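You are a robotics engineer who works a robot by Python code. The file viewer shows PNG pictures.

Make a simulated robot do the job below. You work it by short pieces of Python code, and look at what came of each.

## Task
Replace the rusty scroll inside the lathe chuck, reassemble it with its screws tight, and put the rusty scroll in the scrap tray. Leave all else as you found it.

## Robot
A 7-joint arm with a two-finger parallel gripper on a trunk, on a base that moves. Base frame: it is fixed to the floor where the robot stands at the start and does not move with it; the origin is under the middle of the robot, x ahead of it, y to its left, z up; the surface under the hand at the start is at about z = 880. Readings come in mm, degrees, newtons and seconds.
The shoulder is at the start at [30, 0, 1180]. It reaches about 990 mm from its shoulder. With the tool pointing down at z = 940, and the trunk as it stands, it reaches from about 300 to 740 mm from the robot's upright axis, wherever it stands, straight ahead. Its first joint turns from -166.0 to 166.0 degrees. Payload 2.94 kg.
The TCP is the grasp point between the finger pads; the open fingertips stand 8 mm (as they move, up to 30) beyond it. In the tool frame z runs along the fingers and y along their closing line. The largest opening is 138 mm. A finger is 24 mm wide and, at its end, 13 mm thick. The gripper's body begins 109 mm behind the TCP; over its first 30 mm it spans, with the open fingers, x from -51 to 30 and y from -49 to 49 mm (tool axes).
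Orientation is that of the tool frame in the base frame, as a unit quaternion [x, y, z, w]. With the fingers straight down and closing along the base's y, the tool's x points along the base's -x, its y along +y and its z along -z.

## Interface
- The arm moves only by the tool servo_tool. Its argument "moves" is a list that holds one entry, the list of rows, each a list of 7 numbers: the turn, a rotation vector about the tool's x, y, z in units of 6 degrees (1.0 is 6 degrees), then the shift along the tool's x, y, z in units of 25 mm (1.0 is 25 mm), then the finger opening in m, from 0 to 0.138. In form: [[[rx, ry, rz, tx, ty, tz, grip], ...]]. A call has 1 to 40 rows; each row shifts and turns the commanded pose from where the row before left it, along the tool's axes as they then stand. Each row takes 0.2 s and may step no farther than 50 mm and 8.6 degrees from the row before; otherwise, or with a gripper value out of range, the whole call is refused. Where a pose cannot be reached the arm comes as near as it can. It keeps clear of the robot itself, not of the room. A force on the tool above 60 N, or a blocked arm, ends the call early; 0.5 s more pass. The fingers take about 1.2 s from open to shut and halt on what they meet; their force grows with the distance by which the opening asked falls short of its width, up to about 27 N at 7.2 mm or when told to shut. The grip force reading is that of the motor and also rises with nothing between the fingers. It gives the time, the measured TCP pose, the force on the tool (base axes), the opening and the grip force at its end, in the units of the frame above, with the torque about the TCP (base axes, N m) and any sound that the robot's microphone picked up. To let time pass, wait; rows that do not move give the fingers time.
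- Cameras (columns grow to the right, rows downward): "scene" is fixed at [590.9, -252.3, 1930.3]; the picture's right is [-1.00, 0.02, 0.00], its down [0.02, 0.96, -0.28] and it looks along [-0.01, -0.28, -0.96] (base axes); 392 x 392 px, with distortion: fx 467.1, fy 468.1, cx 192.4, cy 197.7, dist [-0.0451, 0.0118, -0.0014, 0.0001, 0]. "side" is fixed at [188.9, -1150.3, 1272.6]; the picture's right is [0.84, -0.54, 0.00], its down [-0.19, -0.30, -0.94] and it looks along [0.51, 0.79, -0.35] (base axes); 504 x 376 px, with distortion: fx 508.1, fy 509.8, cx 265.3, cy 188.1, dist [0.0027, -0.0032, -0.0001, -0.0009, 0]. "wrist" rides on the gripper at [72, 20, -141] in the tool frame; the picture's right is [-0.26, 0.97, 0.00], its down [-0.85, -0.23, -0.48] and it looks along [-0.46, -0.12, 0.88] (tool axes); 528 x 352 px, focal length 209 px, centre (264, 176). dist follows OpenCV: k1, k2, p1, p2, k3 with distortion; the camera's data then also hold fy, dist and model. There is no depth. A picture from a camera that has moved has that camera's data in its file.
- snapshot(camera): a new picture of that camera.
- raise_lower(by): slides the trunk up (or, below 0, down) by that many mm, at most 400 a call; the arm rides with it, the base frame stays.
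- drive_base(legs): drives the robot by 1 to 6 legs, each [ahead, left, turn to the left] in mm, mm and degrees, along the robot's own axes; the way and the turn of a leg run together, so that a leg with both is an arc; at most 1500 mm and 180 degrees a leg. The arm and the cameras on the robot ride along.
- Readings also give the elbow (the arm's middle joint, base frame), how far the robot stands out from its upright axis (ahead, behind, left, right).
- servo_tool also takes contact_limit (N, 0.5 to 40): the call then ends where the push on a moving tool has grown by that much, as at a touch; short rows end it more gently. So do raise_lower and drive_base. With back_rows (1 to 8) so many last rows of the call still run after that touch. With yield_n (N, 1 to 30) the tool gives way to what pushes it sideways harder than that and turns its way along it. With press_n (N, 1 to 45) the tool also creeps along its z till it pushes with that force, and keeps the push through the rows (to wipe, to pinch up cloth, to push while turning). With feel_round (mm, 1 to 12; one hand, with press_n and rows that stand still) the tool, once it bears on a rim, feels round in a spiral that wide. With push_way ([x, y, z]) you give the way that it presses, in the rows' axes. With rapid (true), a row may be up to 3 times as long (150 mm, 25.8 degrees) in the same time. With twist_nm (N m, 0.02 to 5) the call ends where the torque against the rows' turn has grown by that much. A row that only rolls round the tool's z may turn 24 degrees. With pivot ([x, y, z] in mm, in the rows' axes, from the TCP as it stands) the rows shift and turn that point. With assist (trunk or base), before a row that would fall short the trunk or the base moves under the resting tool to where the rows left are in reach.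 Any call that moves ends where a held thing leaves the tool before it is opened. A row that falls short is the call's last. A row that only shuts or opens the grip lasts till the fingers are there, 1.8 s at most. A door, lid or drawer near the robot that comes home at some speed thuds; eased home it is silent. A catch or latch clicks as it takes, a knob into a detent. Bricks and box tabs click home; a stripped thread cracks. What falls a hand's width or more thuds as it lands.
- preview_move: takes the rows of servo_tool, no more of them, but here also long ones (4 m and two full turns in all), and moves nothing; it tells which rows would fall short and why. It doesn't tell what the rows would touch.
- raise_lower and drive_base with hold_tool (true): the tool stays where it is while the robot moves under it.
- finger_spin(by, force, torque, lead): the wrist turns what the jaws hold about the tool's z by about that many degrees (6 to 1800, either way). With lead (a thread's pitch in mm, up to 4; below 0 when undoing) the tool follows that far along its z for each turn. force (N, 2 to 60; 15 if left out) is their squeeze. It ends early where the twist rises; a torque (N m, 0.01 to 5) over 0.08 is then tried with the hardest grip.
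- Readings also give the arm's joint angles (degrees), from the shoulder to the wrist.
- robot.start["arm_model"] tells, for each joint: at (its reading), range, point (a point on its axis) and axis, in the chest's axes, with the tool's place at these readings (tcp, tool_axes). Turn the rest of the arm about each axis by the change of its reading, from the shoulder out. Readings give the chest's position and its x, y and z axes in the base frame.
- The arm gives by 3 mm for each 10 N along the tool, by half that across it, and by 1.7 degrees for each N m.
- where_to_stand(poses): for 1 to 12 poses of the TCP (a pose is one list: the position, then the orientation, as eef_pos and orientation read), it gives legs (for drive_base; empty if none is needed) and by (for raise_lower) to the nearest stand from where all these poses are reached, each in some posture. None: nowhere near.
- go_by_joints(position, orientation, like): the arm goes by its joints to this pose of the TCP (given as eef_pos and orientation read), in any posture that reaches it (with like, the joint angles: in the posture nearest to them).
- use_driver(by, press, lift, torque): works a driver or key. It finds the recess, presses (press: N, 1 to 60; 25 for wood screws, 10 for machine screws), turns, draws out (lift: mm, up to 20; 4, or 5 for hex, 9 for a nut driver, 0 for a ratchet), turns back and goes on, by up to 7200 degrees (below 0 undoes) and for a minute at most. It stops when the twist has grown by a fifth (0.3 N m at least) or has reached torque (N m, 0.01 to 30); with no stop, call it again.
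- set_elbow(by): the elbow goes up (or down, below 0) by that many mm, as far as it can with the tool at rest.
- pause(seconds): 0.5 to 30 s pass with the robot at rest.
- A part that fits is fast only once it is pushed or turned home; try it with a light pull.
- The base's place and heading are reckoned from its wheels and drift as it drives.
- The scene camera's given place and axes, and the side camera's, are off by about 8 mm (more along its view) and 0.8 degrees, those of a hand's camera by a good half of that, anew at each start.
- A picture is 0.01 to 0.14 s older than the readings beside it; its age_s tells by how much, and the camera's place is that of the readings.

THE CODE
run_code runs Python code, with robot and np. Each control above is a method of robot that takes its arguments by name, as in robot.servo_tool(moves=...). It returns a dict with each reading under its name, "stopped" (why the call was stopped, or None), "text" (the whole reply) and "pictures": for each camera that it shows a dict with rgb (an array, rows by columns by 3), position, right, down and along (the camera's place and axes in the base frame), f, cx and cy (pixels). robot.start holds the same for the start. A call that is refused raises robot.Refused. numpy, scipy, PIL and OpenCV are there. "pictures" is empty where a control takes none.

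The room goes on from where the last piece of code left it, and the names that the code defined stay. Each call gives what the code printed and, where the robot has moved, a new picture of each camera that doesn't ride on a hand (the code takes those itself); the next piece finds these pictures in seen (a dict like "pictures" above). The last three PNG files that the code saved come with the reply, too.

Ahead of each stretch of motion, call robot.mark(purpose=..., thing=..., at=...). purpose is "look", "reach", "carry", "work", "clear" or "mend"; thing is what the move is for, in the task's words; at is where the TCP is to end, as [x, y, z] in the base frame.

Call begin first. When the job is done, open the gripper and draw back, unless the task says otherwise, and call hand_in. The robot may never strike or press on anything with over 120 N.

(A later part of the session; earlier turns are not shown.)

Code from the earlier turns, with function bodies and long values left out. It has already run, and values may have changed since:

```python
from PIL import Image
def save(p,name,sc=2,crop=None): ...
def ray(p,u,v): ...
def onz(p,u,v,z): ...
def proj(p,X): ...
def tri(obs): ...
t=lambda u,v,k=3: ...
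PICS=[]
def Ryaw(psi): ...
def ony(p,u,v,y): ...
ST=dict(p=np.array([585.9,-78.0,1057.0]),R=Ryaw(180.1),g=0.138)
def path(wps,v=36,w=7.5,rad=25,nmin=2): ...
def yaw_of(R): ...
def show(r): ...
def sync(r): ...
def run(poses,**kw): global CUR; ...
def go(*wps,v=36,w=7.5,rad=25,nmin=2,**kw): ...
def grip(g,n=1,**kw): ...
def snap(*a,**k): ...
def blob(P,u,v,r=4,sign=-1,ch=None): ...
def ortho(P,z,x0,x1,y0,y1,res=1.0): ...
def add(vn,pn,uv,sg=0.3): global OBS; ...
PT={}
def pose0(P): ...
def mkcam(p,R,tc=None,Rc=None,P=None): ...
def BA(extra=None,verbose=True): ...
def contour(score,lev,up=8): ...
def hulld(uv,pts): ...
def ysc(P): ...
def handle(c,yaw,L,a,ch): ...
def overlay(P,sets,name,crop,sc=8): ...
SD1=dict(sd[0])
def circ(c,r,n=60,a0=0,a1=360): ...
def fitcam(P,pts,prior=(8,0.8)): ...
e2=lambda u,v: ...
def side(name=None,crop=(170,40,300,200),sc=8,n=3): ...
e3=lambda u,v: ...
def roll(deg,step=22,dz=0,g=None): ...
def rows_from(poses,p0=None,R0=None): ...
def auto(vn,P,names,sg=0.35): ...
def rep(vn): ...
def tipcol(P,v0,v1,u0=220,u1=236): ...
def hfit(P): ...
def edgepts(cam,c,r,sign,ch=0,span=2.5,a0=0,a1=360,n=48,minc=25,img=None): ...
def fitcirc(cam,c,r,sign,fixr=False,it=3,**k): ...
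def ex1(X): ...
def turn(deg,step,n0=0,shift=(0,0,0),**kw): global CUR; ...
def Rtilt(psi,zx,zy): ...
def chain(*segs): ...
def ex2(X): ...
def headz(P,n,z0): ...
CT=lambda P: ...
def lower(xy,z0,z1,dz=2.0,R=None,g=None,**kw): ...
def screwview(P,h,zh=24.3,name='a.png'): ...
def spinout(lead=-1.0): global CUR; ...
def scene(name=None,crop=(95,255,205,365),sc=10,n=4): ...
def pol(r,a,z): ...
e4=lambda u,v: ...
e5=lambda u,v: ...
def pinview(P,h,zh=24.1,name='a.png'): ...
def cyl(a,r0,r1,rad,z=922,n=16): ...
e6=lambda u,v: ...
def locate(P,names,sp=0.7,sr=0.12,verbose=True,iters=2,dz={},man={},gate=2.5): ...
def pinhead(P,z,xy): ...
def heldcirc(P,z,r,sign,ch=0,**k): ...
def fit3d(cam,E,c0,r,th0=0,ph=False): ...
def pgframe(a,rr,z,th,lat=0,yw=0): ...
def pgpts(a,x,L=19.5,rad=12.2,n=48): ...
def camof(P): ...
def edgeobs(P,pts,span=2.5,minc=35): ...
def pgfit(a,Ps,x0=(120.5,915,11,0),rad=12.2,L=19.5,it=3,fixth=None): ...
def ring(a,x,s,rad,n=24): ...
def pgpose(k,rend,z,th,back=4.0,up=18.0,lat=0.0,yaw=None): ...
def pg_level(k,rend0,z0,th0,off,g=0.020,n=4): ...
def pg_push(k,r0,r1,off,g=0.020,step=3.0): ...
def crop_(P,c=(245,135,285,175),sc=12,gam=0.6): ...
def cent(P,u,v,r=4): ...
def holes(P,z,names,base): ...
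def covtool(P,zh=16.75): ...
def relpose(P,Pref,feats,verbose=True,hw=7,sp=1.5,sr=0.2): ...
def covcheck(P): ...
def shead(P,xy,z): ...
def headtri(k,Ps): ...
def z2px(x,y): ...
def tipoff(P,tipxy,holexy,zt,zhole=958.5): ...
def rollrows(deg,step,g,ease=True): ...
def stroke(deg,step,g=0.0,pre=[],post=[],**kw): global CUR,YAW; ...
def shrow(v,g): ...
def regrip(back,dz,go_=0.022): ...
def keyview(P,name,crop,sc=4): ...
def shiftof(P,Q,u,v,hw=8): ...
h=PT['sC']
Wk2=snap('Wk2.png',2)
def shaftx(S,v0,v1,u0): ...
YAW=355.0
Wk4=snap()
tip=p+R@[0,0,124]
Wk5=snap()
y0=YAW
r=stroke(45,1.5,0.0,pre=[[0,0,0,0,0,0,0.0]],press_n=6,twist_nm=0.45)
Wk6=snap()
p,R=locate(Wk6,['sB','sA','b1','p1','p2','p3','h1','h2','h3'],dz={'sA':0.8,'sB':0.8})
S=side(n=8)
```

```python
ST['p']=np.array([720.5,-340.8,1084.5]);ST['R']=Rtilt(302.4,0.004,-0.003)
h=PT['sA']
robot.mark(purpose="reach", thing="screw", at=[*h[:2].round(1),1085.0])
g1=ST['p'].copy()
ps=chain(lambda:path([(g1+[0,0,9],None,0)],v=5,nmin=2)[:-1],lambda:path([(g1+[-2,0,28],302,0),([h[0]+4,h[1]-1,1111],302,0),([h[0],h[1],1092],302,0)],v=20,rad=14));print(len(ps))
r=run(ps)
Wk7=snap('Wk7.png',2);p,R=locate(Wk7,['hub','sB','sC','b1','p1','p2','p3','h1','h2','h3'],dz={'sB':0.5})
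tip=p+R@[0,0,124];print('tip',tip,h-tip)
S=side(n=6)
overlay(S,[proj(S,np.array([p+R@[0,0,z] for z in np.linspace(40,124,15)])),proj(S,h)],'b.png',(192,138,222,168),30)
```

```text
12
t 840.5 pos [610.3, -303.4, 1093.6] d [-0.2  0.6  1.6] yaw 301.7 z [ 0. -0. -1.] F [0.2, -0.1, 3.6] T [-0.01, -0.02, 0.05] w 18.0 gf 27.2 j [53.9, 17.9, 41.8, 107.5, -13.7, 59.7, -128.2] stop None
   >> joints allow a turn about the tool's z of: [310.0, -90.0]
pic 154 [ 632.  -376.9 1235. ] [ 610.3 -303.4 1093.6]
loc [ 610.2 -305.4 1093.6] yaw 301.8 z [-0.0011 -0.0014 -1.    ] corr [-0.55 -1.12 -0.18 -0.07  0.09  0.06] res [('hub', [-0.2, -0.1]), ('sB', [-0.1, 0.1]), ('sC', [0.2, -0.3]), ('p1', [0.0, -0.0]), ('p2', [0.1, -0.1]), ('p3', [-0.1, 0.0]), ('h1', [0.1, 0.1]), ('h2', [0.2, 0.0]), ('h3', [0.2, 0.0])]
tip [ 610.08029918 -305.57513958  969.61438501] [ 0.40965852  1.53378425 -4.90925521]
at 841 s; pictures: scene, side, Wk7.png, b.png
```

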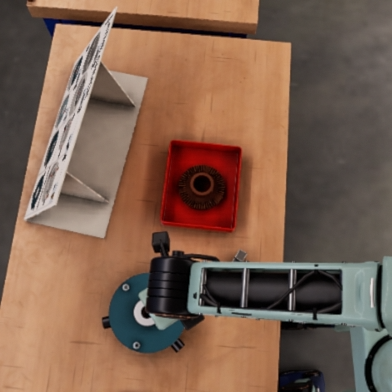

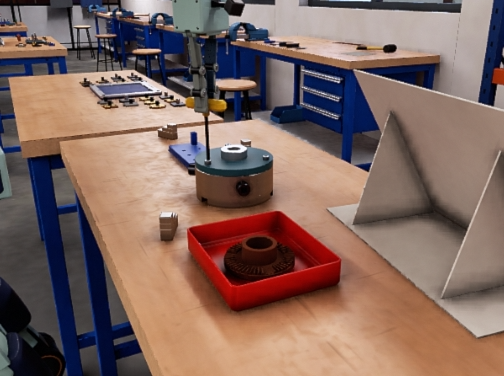

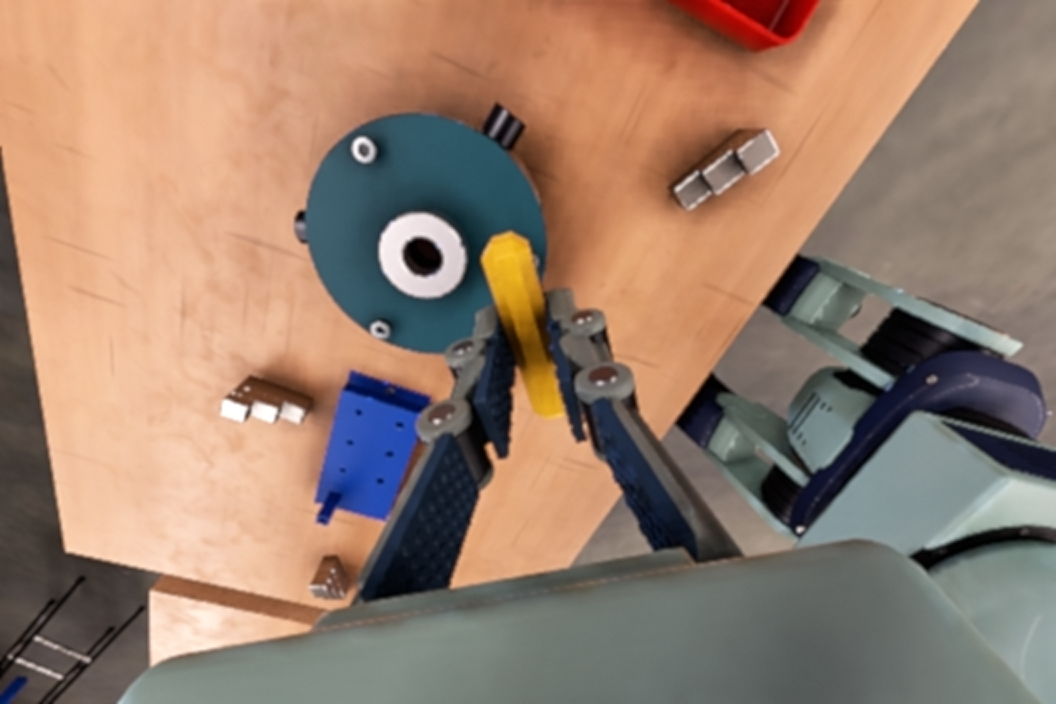

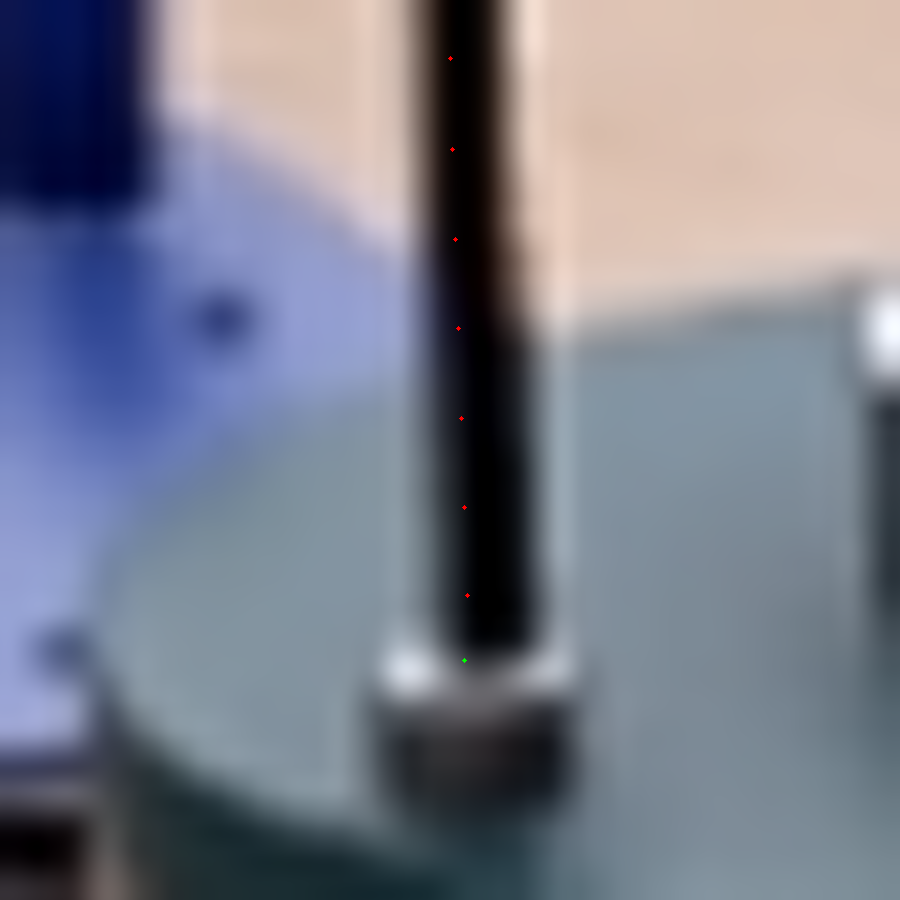

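```python
print(shiftof(Wk2,Wk7,253,122),shiftof(Wk2,Wk7,276,208,6))
KL=128.7
t1=ST['p']+np.array([0.15,1.35,1.6])
r=run([(ST['p']+[0,0.3,1.8],Ryaw(302),0.0),(t1,Ryaw(302),0.0)])
Wk8=snap();p,R=locate(Wk8,['hub','sB','sC','b1','p1','p2','p3','h1','h2','h3'],dz={'sB':0.5})
tip=p+R@[0,0,KL];print('tip',tip,h-tip)
S=side(n=6)
overlay(S,[proj(S,np.array([p+R@[0,0,z] for z in np.linspace(40,KL,15)])),proj(S,h)],'b.png',(192,138,222,168),30)
```

```text
[-0.4359275  -1.56700153] [-0.6005624  -2.65016102]
t 841.1 pos [610.4, -304.9, 1093.6] d [-0.2 -2.2  0. ] yaw 301.7 z [-0.004 -0.003 -1.   ] F [-0.9, -0.3, 1.5] T [-0.07, 0.03, -0.04] w 18.0 gf 26.9 j [53.6, 18.0, 41.7, 107.2, -13.9, 60.0, -127.8] stop None
   >> joints allow a turn about the tool's z of: [310.0, -90.0]
pic 155 [ 632.9 -375.7 1235. ] [ 610.4 -304.9 1093.6]
loc [ 610.9 -304.6 1093.8] yaw 301.8 z [-0.0041 -0.0038 -1.    ] corr [-0.09  0.07  0.12 -0.02  0.05  0.09] res [('hub', [-0.3, 0.1]), ('sB', [-0.2, 0.2]), ('sC', [0.1, -0.2]), ('p1', [0.1, -0.1]), ('p2', [0.0, -0.1]), ('p3', [0.0, 0.1]), ('h1', [0.1, 0.1]), ('h2', [0.2, -0.1]), ('h3', [0.1, -0.0])]
tip [ 610.37925156 -305.08082068  965.12753026] [ 0.11070614  1.03946534 -0.42240046]
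at 841 s; pictures: scene, side, b.png
```

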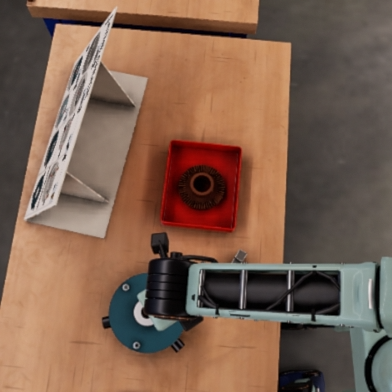

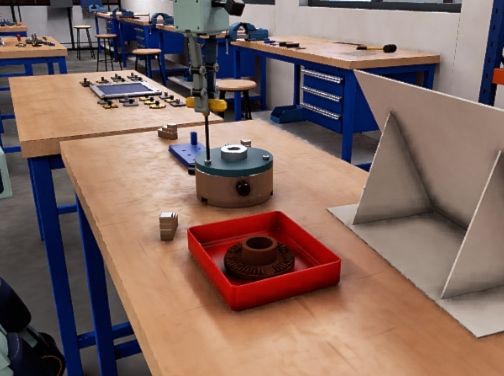

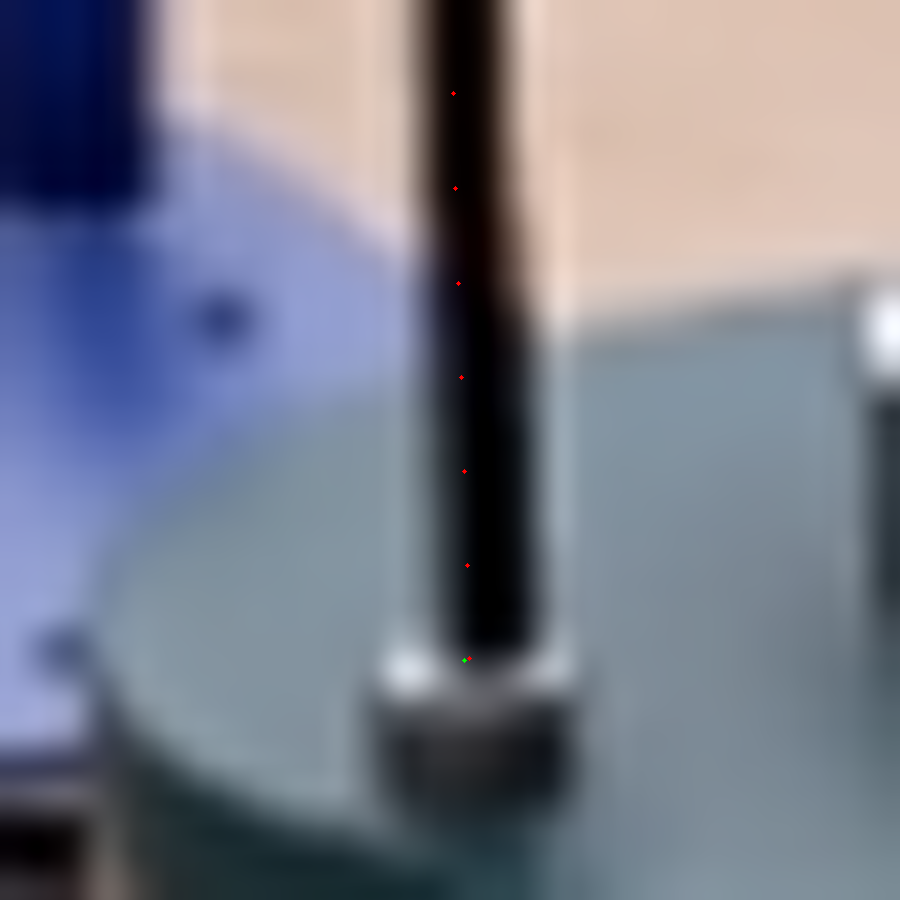

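```python
t1=ST['p']+np.array([-0.4,0.3,1.6])
r=run([(t1,Ryaw(302),0.0)]*2)
Wk9=snap();p,R=locate(Wk9,['hub','sB','sC','b1','p1','p2','p3','h1','h2','h3'],dz={'sB':0.5})
tip=p+R@[0,0,KL];print('tip',tip,h-tip)
S=side(n=6)
overlay(S,[proj(S,np.array([p+R@[0,0,z] for z in np.linspace(40,KL,15)])),proj(S,h)],'b.png',(192,138,222,168),30)
```

```text
t 841.8 pos [610.4, -302.3, 1094.3] d [ 0.2  0.1 -0.9] yaw 301.7 z [-0.002 -0.003 -1.   ] F [0.8, -0.3, -1.0] T [-0.01, -0.01, 0.02] w 18.0 gf 27.3 j [53.6, 17.8, 41.9, 107.2, -13.6, 60.1, -127.9] stop None
   >> joints allow a turn about the tool's z of: [310.0, -90.0]
pic 156 [ 633.2 -373.7 1236.4] [ 610.4 -302.3 1094.3]
loc [ 611.2 -302.8 1095. ] yaw 301.8 z [-0.0019 -0.0024 -1.    ] corr [-0.1  -0.47  0.28  0.02  0.03  0.04] res [('hub', [-0.2, -0.0]), ('sB', [-0.1, 0.0]), ('sC', [0.1, -0.3]), ('p1', [0.2, 0.1]), ('p2', [0.0, -0.1]), ('p3', [-0.0, 0.1]), ('h1', [0.3, 0.1]), ('h2', [-0.1, 0.1]), ('h3', [-0.1, 0.0])]
tip [ 610.93811375 -303.1076233   966.33851103] [-0.44815605 -0.93373203 -1.63338123]
at 842 s; pictures: scene, side, b.png
```

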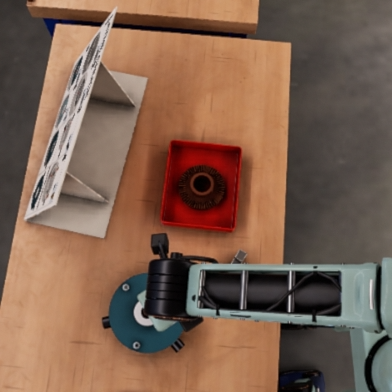

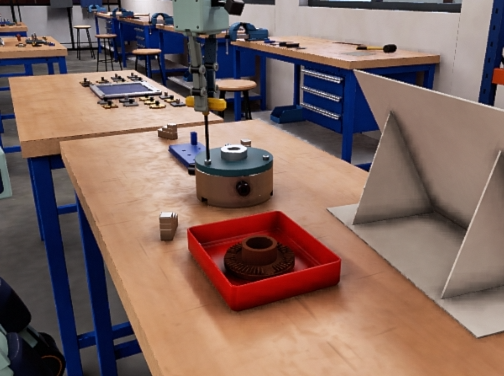

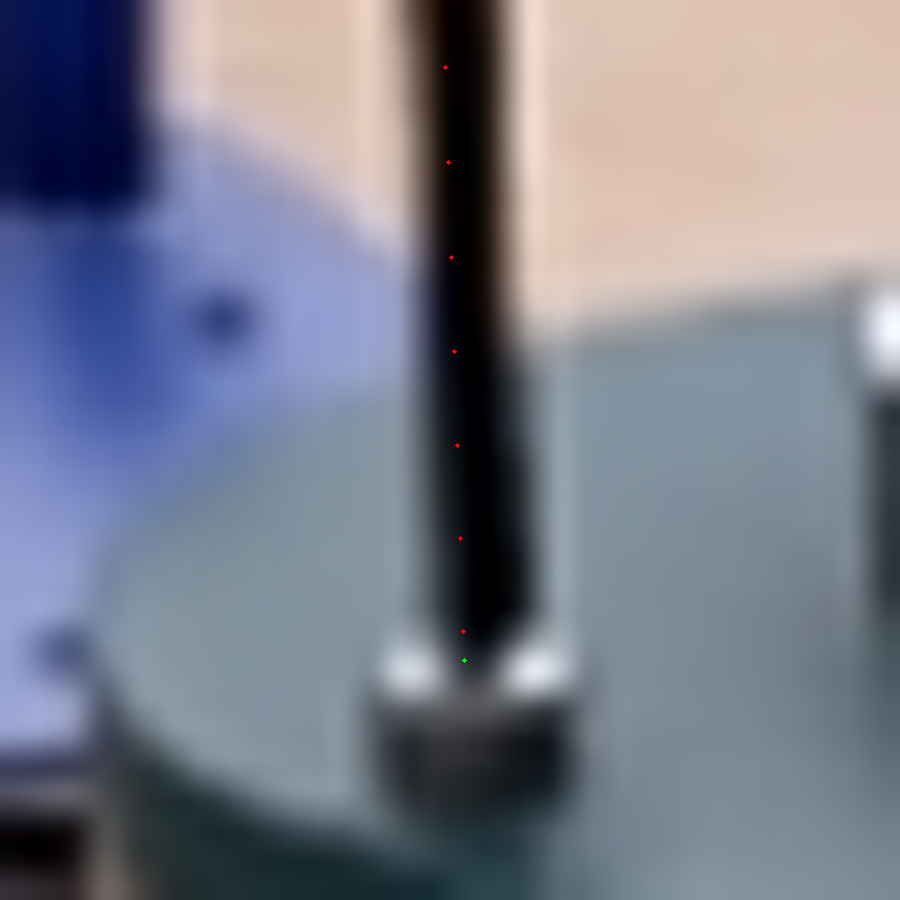

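```python
YAW=302.0
robot.mark(purpose="work", thing="screw", at=[*h[:2].round(1),1088.5])
r=stroke(100,3,0.0,pre=[shrow([-0.6,-0.45,-0.6],0.0),[0,0,0,0,0,0,0.0]],press_n=7,twist_nm=0.2)
Wk10=snap();p,R=locate(Wk10,['hub','sB','sC','b1','p1','p2','p3','h1','h2','h3'],dz={'sB':0.5})
tip=p+R@[0,0,KL];print('tip',tip,h-tip)
S=side('b.png',(192,138,222,168),30,n=6)
```

```text
t 849.5 pos [609.3, -303.0, 1087.7] d [-0.9 -0.6 -7.5] yaw 202.1 z [ 0.002 -0.002 -1.   ] F [-0.3, -0.5, 5.9] T [0.03, 0.04, 0.12] w 18.0 gf 26.8 j [38.3, 15.3, 23.2, 108.0, -7.1, 58.0, -34.2] stop None
   >> joints allow a turn about the tool's z of: [220.0, -190.0]
   YAW 202.0
pic 157 [ 536.6 -312.4 1229.4] [ 609.3 -303.  1087.7]
loc [ 609.8 -303.3 1088. ] yaw 202.2 z [-1.0e-04 -1.1e-03 -1.0e+00] corr [-0.35  0.17 -0.11  0.    0.04  0.04] res [('b1', [-0.2, -0.1]), ('p1', [0.2, -0.1]), ('p2', [0.2, -0.0]), ('p3', [-0.1, -0.0]), ('h1', [0.1, 0.1]), ('h2', [0.1, -0.1]), ('h3', [-0.2, 0.2])]
tip [ 609.74733677 -303.45576958  959.26117257] [ 0.74262093 -0.58558576  5.44395722]
at 850 s; pictures: scene, side, b.png
```

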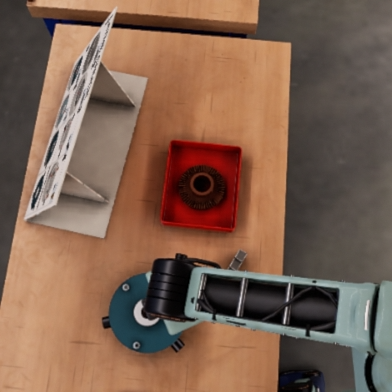

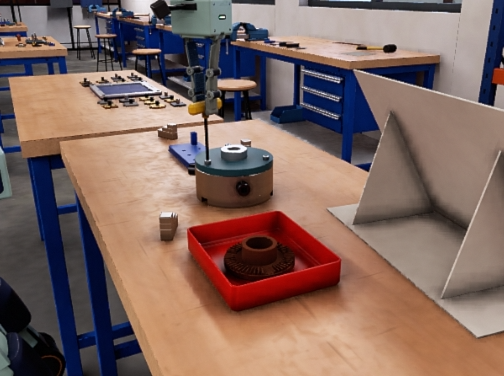

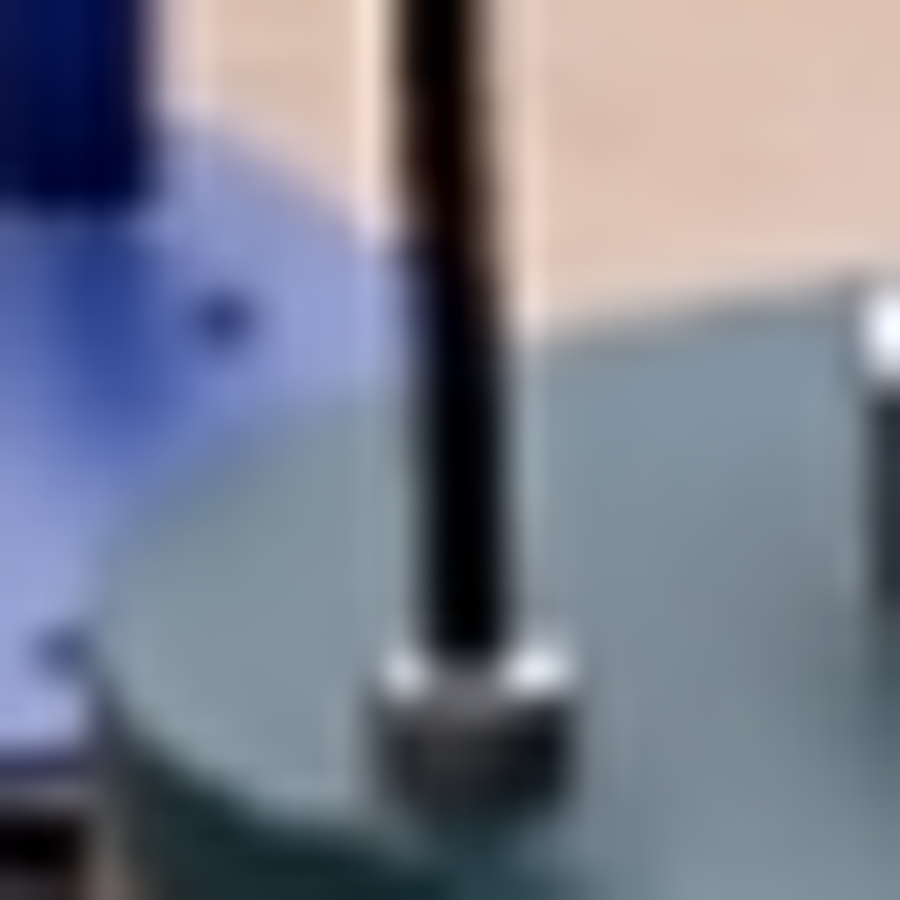

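```python
y0=YAW
r=stroke(51,1.5,0.0,press_n=6,twist_nm=0.38)
print('turned',y0-YAW)
Wk11=snap();p,R=locate(Wk11,['hub','sB','sC','b1','p1','p2','p3','h1','h2','h3'],dz={'sB':0.5})
print(shiftof(Wk7,Wk11,253,122),shiftof(Wk7,Wk11,276,206,6))
```

```text
t 855.9 pos [610.0, -303.7, 1088.8] d [-0.2 -1.3 -6.4] yaw 182.3 z [ 0.004  0.    -1.   ] F [0.4, 0.0, 0.4] T [-0.01, 0.06, 0.1] w 18.0 gf 27.4 j [35.4, 15.0, 19.6, 108.0, -5.9, 57.9, -15.4] stop stopped in row 16: the torque grew by the amount asked; the commanded pose is now the measured one
   >> joints allow a turn about the tool's z of: [200.0, -210.0]
   >> stopped in row 16: the torque grew by the amount asked; the commanded pose is now the measured one
   YAW 182.3
turned 19.708465163617944
pic 158 [ 536.8 -287.1 1229. ] [ 610.  -303.7 1088.8]
loc [ 610.3 -304.1 1088.3] yaw 182.3 z [ 0.0016 -0.0017 -1.    ] corr [ 0.39 -0.12 -0.12 -0.1   0.02  0.05] res [('hub', [-1.5, 0.5]), ('sB', [0.5, 0.1]), ('sC', [0.5, -0.1]), ('b1', [-0.1, -0.2]), ('p1', [0.0, -0.1]), ('p2', [-0.0, 0.1]), ('p3', [-0.0, -0.1]), ('h1', [0.1, -0.1]), ('h2', [-0.0, 0.0]), ('h3', [-0.2, 0.1])]
[-0.48001748  0.26620724] [1.81504562 0.0950387 ]
at 856 s; pictures: scene, side
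```

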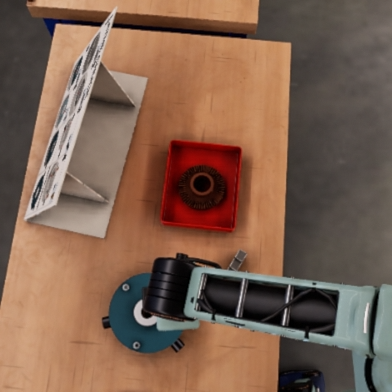

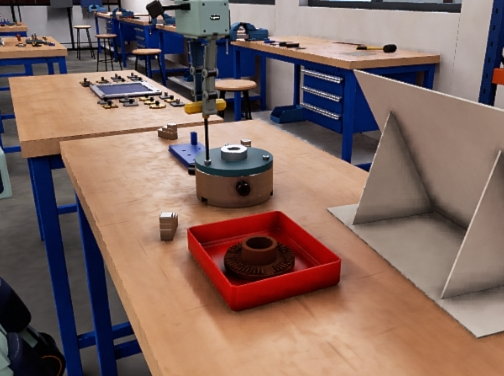

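```python
ST['p']=np.array([610.2,-304.0,1088.5]);ST['R']=Rtilt(182.3,0.003,-0.001)
h=PT['sB']
robot.mark(purpose="reach", thing="screw", at=[*h[:2].round(1),1089.0])
g1=ST['p'].copy();Rb=Rtilt(185.0,0.003,-0.001)
ps=chain(lambda:[(g1,Rb,0.0),(g1+[0,0,0.5],Rb,0.0)],lambda:path([(g1+[0,0,10],None,0)],v=4,nmin=2)[:-1],lambda:path([(g1+[1,1,28],190,0),([h[0]-3,h[1]-3,1116],200,0),([h[0],h[1],1097.5],200,0)],v=20,rad=14));print(len(ps))
r=run(ps)
Wk12=snap('Wk12.png',2);p,R=locate(Wk12,['hub','sA','sC','b1','p1','p2','p3','h1','h2','h3'])
print(shiftof(Wk7,Wk12,253,122),shiftof(Wk7,Wk12,276,206,6))
tip=p+R@[0,0,KL];print('tip',tip,h-tip)
S=side(n=6)
overlay(S,[proj(S,np.array([p+R@[0,0,z] for z in np.linspace(40,KL,15)])),proj(S,h)],'b.png',(213,122,243,152),30)
Image.fromarray(np.hstack([crop_(P,(225,105,305,225),8,1) for P in (Wk7,Wk12)])).save('a.png')
```

```text
14
t 859.0 pos [697.7, -226.9, 1096.8] d [-0.5 -0.1 -0.7] yaw 199.8 z [ 0.001  0.004 -1.   ] F [0.5, -0.2, -1.5] T [0.0, 0.0, -0.02] w 18.0 gf 26.8 j [24.9, 25.5, 23.7, 92.3, -10.8, 64.6, -18.2] stop None
   >> joints allow a turn about the tool's z of: [210.0, -190.0]
pic 159 [ 624.1 -233.2 1238.5] [ 697.7 -226.9 1096.8]
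loc [ 698.2 -226.8 1096.9] yaw 199.8 z [-3.0e-04  2.4e-03 -1.0e+00] corr [ 0.02  0.26 -0.29 -0.05  0.03  0.03] res [('hub', [0.3, 0.2]), ('sA', [0.1, -0.1]), ('sC', [-0.1, 0.1]), ('b1', [-0.3, -0.1]), ('p1', [0.0, -0.1]), ('p2', [-0.0, 0.1]), ('p3', [-0.1, 0.0]), ('h1', [-0.0, -0.1]), ('h2', [0.2, -0.2]), ('h3', [-0.1, 0.1])]
[-0.15023359 -0.03767105] [0.70429047 0.44534624]
tip [ 698.13983354 -226.48078706  968.16998511] [ 0.08452416 -0.34675424 -3.46455613]
at 859 s; pictures: scene, side, Wk12.png, b.png, a.png
```

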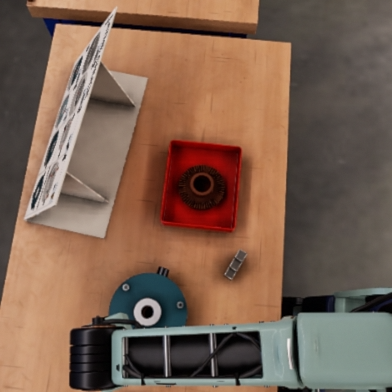

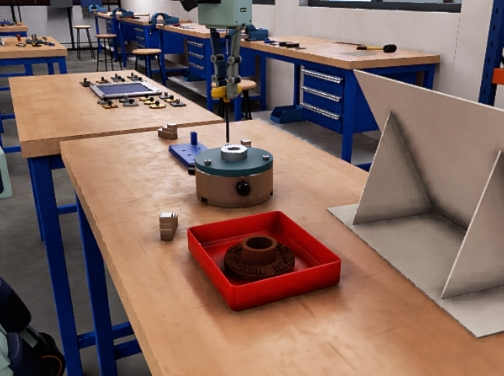

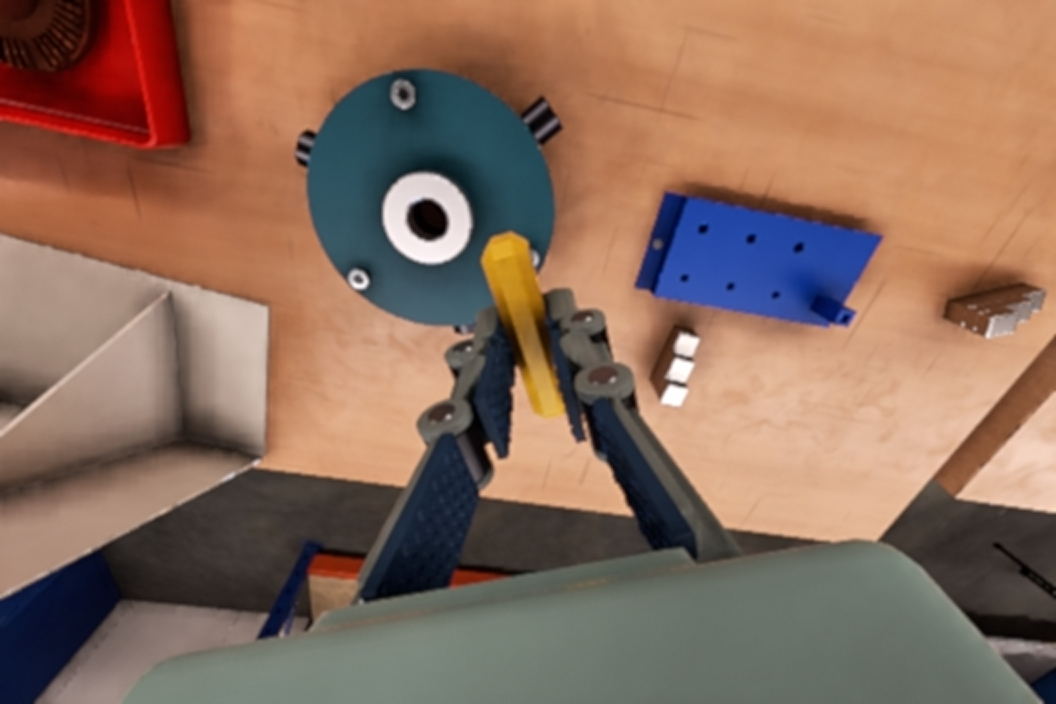

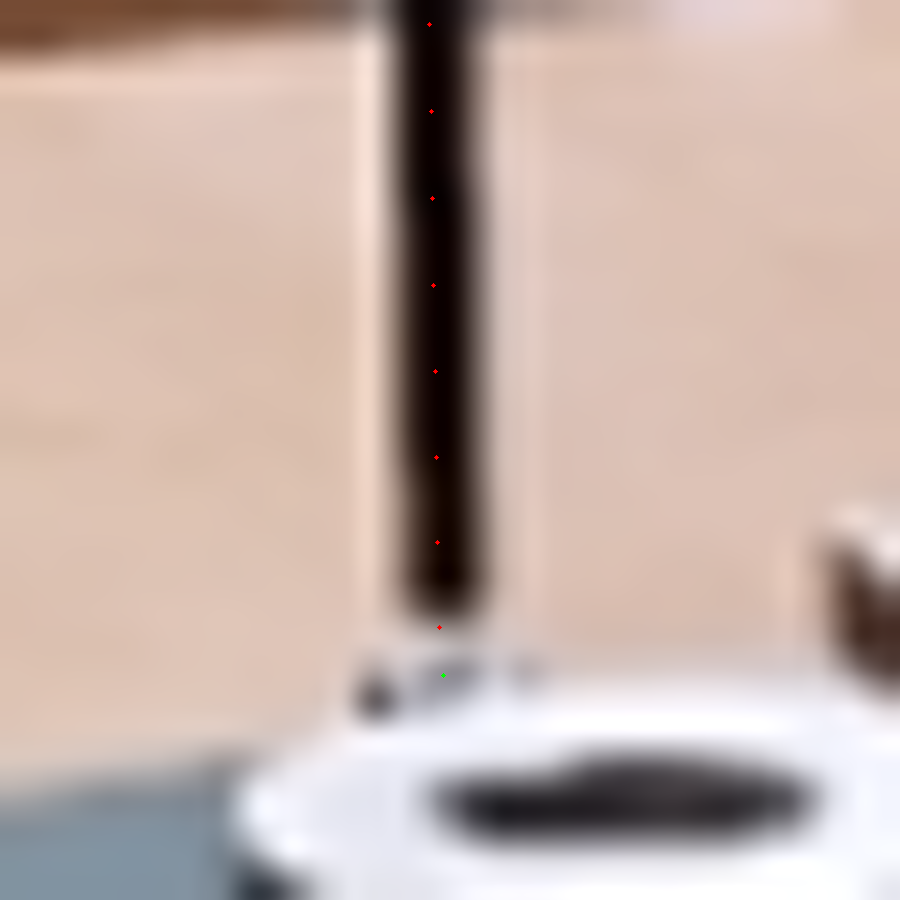

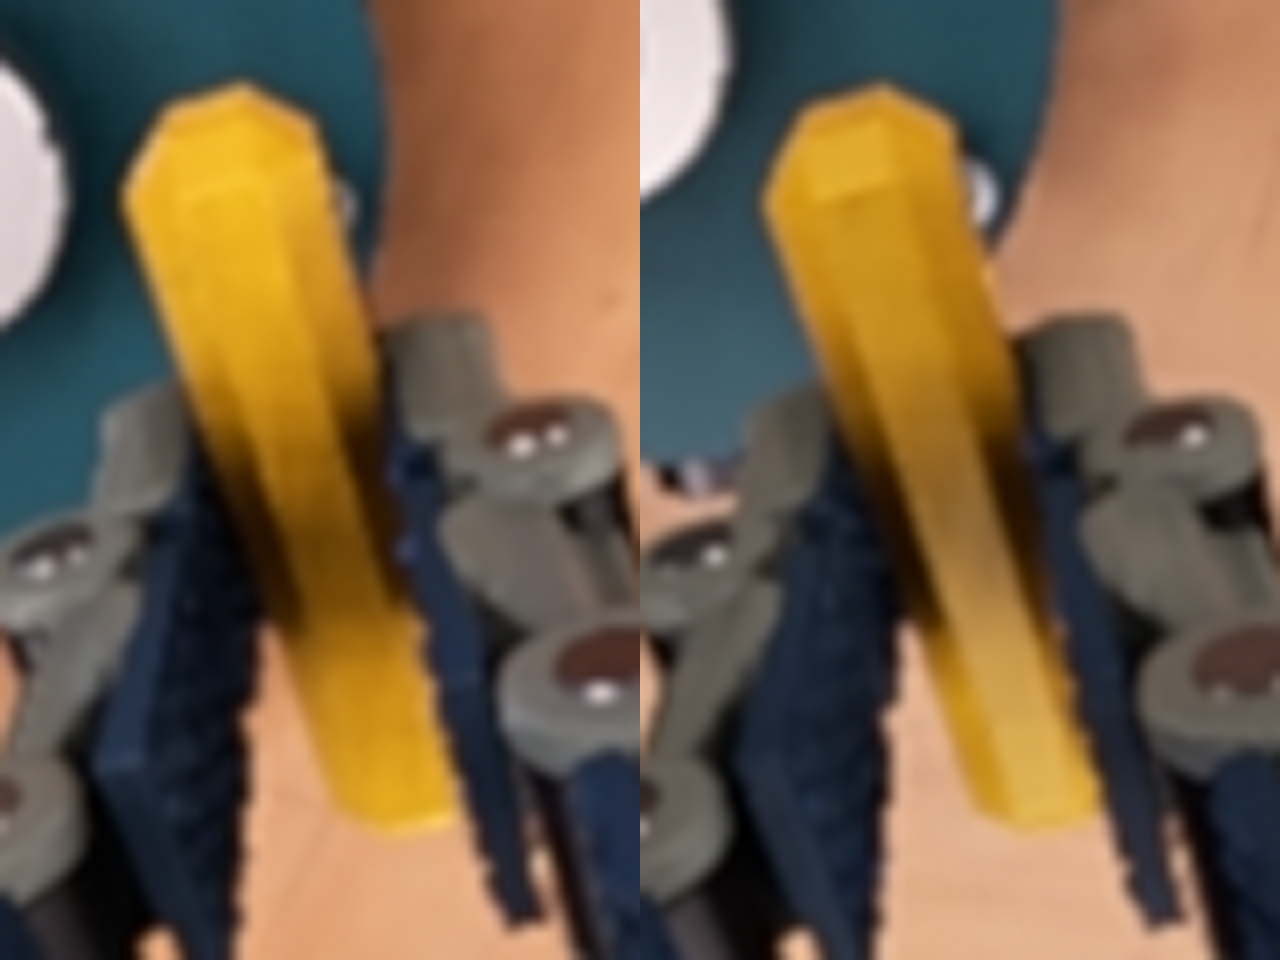

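```python
YAW=200.0
robot.mark(purpose="work", thing="screw", at=[*h[:2].round(1),1088.5])
r=stroke(102,3,0.0,pre=[shrow([0.3,-0.15,-2.2],0.0),[0,0,0,0,0,0,0.0]],press_n=7,twist_nm=0.2)
Wk13=snap();p,R=locate(Wk13,['hub','sA','sC','b1','p1','p2','p3','h1','h2','h3'])
tip=p+R@[0,0,KL];print('tip',tip,h-tip)
S=side('b.png',(213,122,243,152),30,n=6)
```

```text
t 864.6 pos [697.9, -226.7, 1088.7] d [-0.3  0.1 -8.8] yaw 136.3 z [ 0.001 -0.003 -1.   ] F [-0.4, 0.4, 0.3] T [-0.04, 0.06, 0.0] w 18.0 gf 26.6 j [14.6, 24.6, 10.0, 93.2, -4.8, 62.5, 40.6] stop stopped in row 26: the torque grew by the amount asked; the commanded pose is now the measured one
   >> joints allow a turn about the tool's z of: [180.0, -250.0]
   >> stopped in row 26: the torque grew by the amount asked; the commanded pose is now the measured one
   YAW 136.3
pic 160 [ 660.2 -161.7 1228.8] [ 697.9 -226.7 1088.7]
loc [ 698.2 -226.6 1088.1] yaw 136.5 z [ 0.0012 -0.0024 -1.    ] corr [-0.11 -0.14 -0.27 -0.03  0.02  0.16] res [('hub', [0.2, -0.1]), ('sA', [0.1, 0.0]), ('sC', [-0.1, 0.0]), ('b1', [0.1, -0.0]), ('p1', [0.0, 0.2]), ('p2', [0.2, 0.1]), ('h1', [0.1, 0.1]), ('h3', [-1.0, -0.4])]
tip [ 698.33206689 -226.86267931  959.36624663] [-0.10770919  0.035138    5.33918235]
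at 865 s; pictures: scene, side, b.png
```

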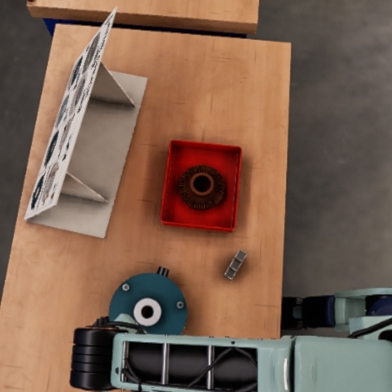

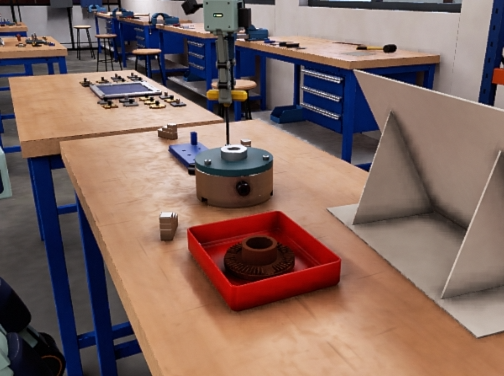

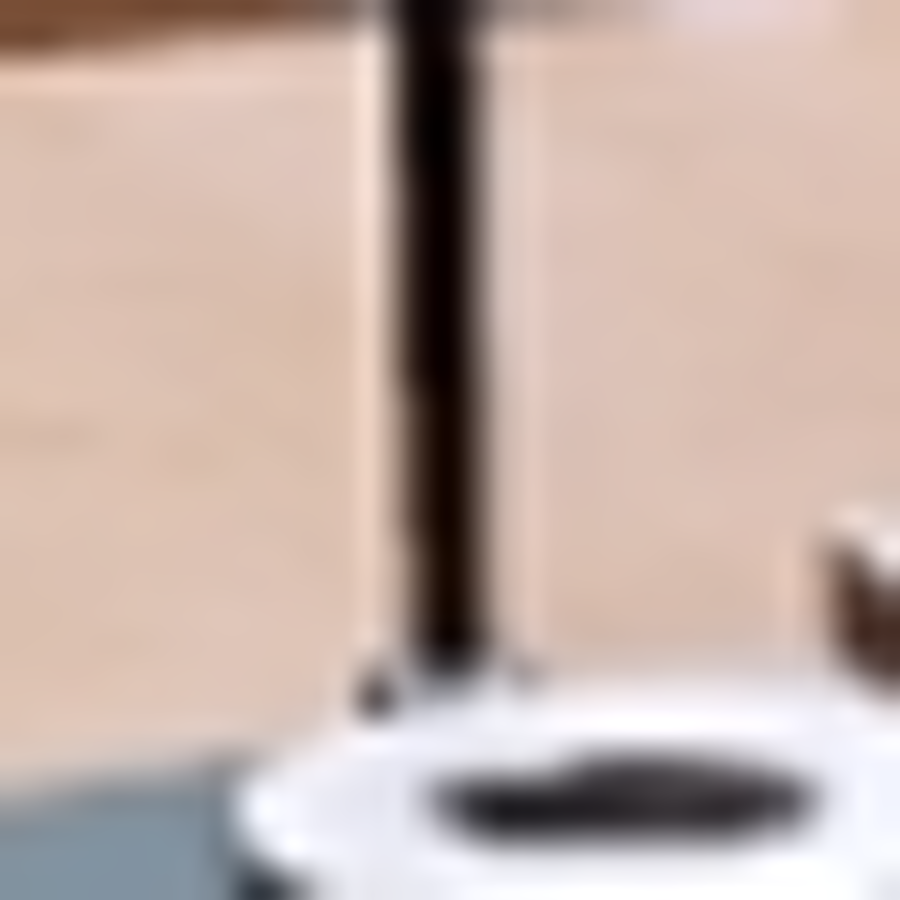

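```python
y0=YAW
r=stroke(51,1.5,0.0,pre=[[0,0,0,0,0,0,0.0]],press_n=6,twist_nm=0.48)
print('turned',y0-YAW)
Wk14=snap();p,R=locate(Wk14,['hub','sA','sC','b1','p1','p2','p3','h1','h2','h3'])
print(shiftof(Wk7,Wk14,253,122),shiftof(Wk7,Wk14,276,206,6))
print([ (i,P['cp'].round(1),P.get('pose',[None])[0]) for i,P in enumerate(PICS) if i in (18,19)])
```

```text
t 870.5 pos [697.7, -226.5, 1088.7] d [-0.5  0.3 -8.8] yaw 122.1 z [ 0.003 -0.006 -1.   ] F [-1.1, -0.2, -0.1] T [0.01, 0.01, 0.04] w 18.0 gf 26.9 j [12.1, 24.3, 7.0, 93.4, -3.6, 62.3, 53.8] stop stopped in row 13: the torque grew by the amount asked; the commanded pose is now the measured one
   >> joints allow a turn about the tool's z of: [130.0, -270.0]
   >> stopped in row 13: the torque grew by the amount asked; the commanded pose is now the measured one
   YAW 122.1
turned 14.209729616107325
pic 161 [ 675.8 -155.3 1229.1] [ 697.7 -226.5 1088.7]
loc [ 698.2 -226.7 1087.4] yaw 122.1 z [ 0.0026 -0.0068 -1.    ] corr [ 0.56  0.33 -1.19 -0.09  0.01 -0.02] res [('hub', [0.3, -0.2]), ('sA', [0.1, 0.1]), ('sC', [0.0, 0.2]), ('b1', [0.2, -0.8]), ('p1', [0.1, -0.8]), ('p2', [-0.9, 1.4]), ('p3', [0.1, 0.9]), ('h1', [-0.0, -1.0])]
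[0.16606158 0.28370324] [0.15015632 0.36698173]
[(18, array([ 738.9,   35. , 1062. ]), array([ 737.72807206,   34.25116524, 1063.75349396])), (19, array([ 738.9,   34.3, 1005.4]), None)]
at 870 s; pictures: scene, side
```

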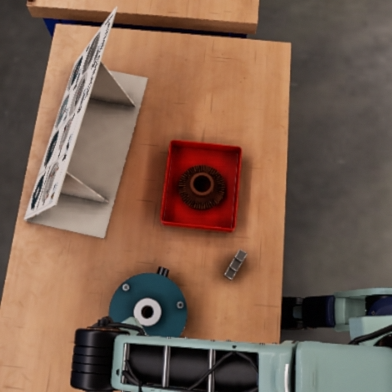

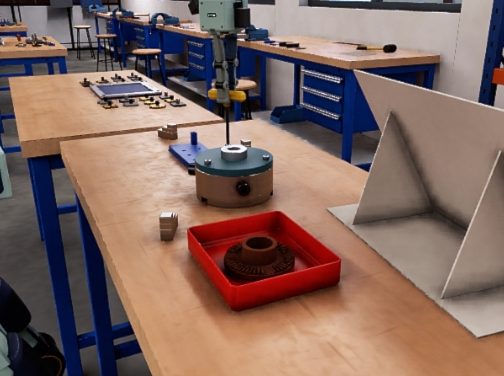

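```python
ST['p']=np.array([698.0,-226.6,1088.0]);ST['R']=Rtilt(122.1,0.003,-0.006)
TB=np.array([738.8,35.0,930.0])
robot.mark(purpose="carry", thing="key", at=[738.8,35.0,1009.5])
g1=ST['p'].copy();Rb=Rtilt(124.0,0.003,-0.006)
ps=chain(lambda:[(g1,Rb,0.0),(g1+[0,0,0.5],Rb,0.0)],lambda:path([(g1+[0,0,10],None,0)],v=4,nmin=2)[:-1],lambda:path([(g1+[1,5,26],120,0),([TB[0]-1,TB[1]-10,1100],83.6,0),([TB[0],TB[1],1064.5],83.6,0)],v=26,rad=20));print(len(ps))
r=run(ps)
Wk15=snap('Wk15.png',2);p,R=locate(Wk15,['b2','b1','p1','p2','p3','h1','h2','h3'])
print(shiftof(Wk7,Wk15,253,122),shiftof(Wk7,Wk15,276,206,6))
tip=p+R@[0.4,0,KL];print('tip',tip,TB-tip)
S=side(n=6)
overlay(S,[proj(S,np.array([p+R@[0,0,z] for z in np.linspace(40,KL,15)])),proj(S,TB)],'b.png',(179,115,209,145),30)
overlay(Wk15,[proj(CT(Wk15),circ([0,0,KL],3.2,12)),proj(Wk15['cam'],circ(TB,6.5,20))],'a.png',(245,110,285,150),24)
```

```text
19
t 874.7 pos [739.7, 37.2, 1066.1] d [0.9 2.2 1.6] yaw 83.7 z [ 0.007  0.004 -1.   ] F [-0.2, 0.2, -1.6] T [-0.03, -0.03, -0.01] w 18.0 gf 26.6 j [-18.5, 36.9, 2.8, 76.6, -1.7, 66.1, 117.9] stop None
   >> joints allow a turn about the tool's z of: [60.0, -320.0]
pic 162 [ 767.   104.2 1207.4] [ 739.7   37.2 1066.1]
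loc [ 739.6   36.4 1065.9] yaw 83.7 z [ 0.0065  0.0057 -1.    ] corr [-0.33  0.07 -0.03  0.04  0.02  0.04] res [('b2', [0.0, -0.4]), ('p1', [1.8, -0.9]), ('p3', [-1.2, 1.9]), ('h1', [-0.1, -0.3]), ('h3', [-0.1, 1.0])]
[-0.02896769  0.0833279 ] [-0.11552212  0.06073778]
tip [740.50450134  37.5775497  937.25244674] [-1.70450134 -2.5775497  -7.25244674]
at 875 s; pictures: scene, side, Wk15.png, b.png, a.png
```

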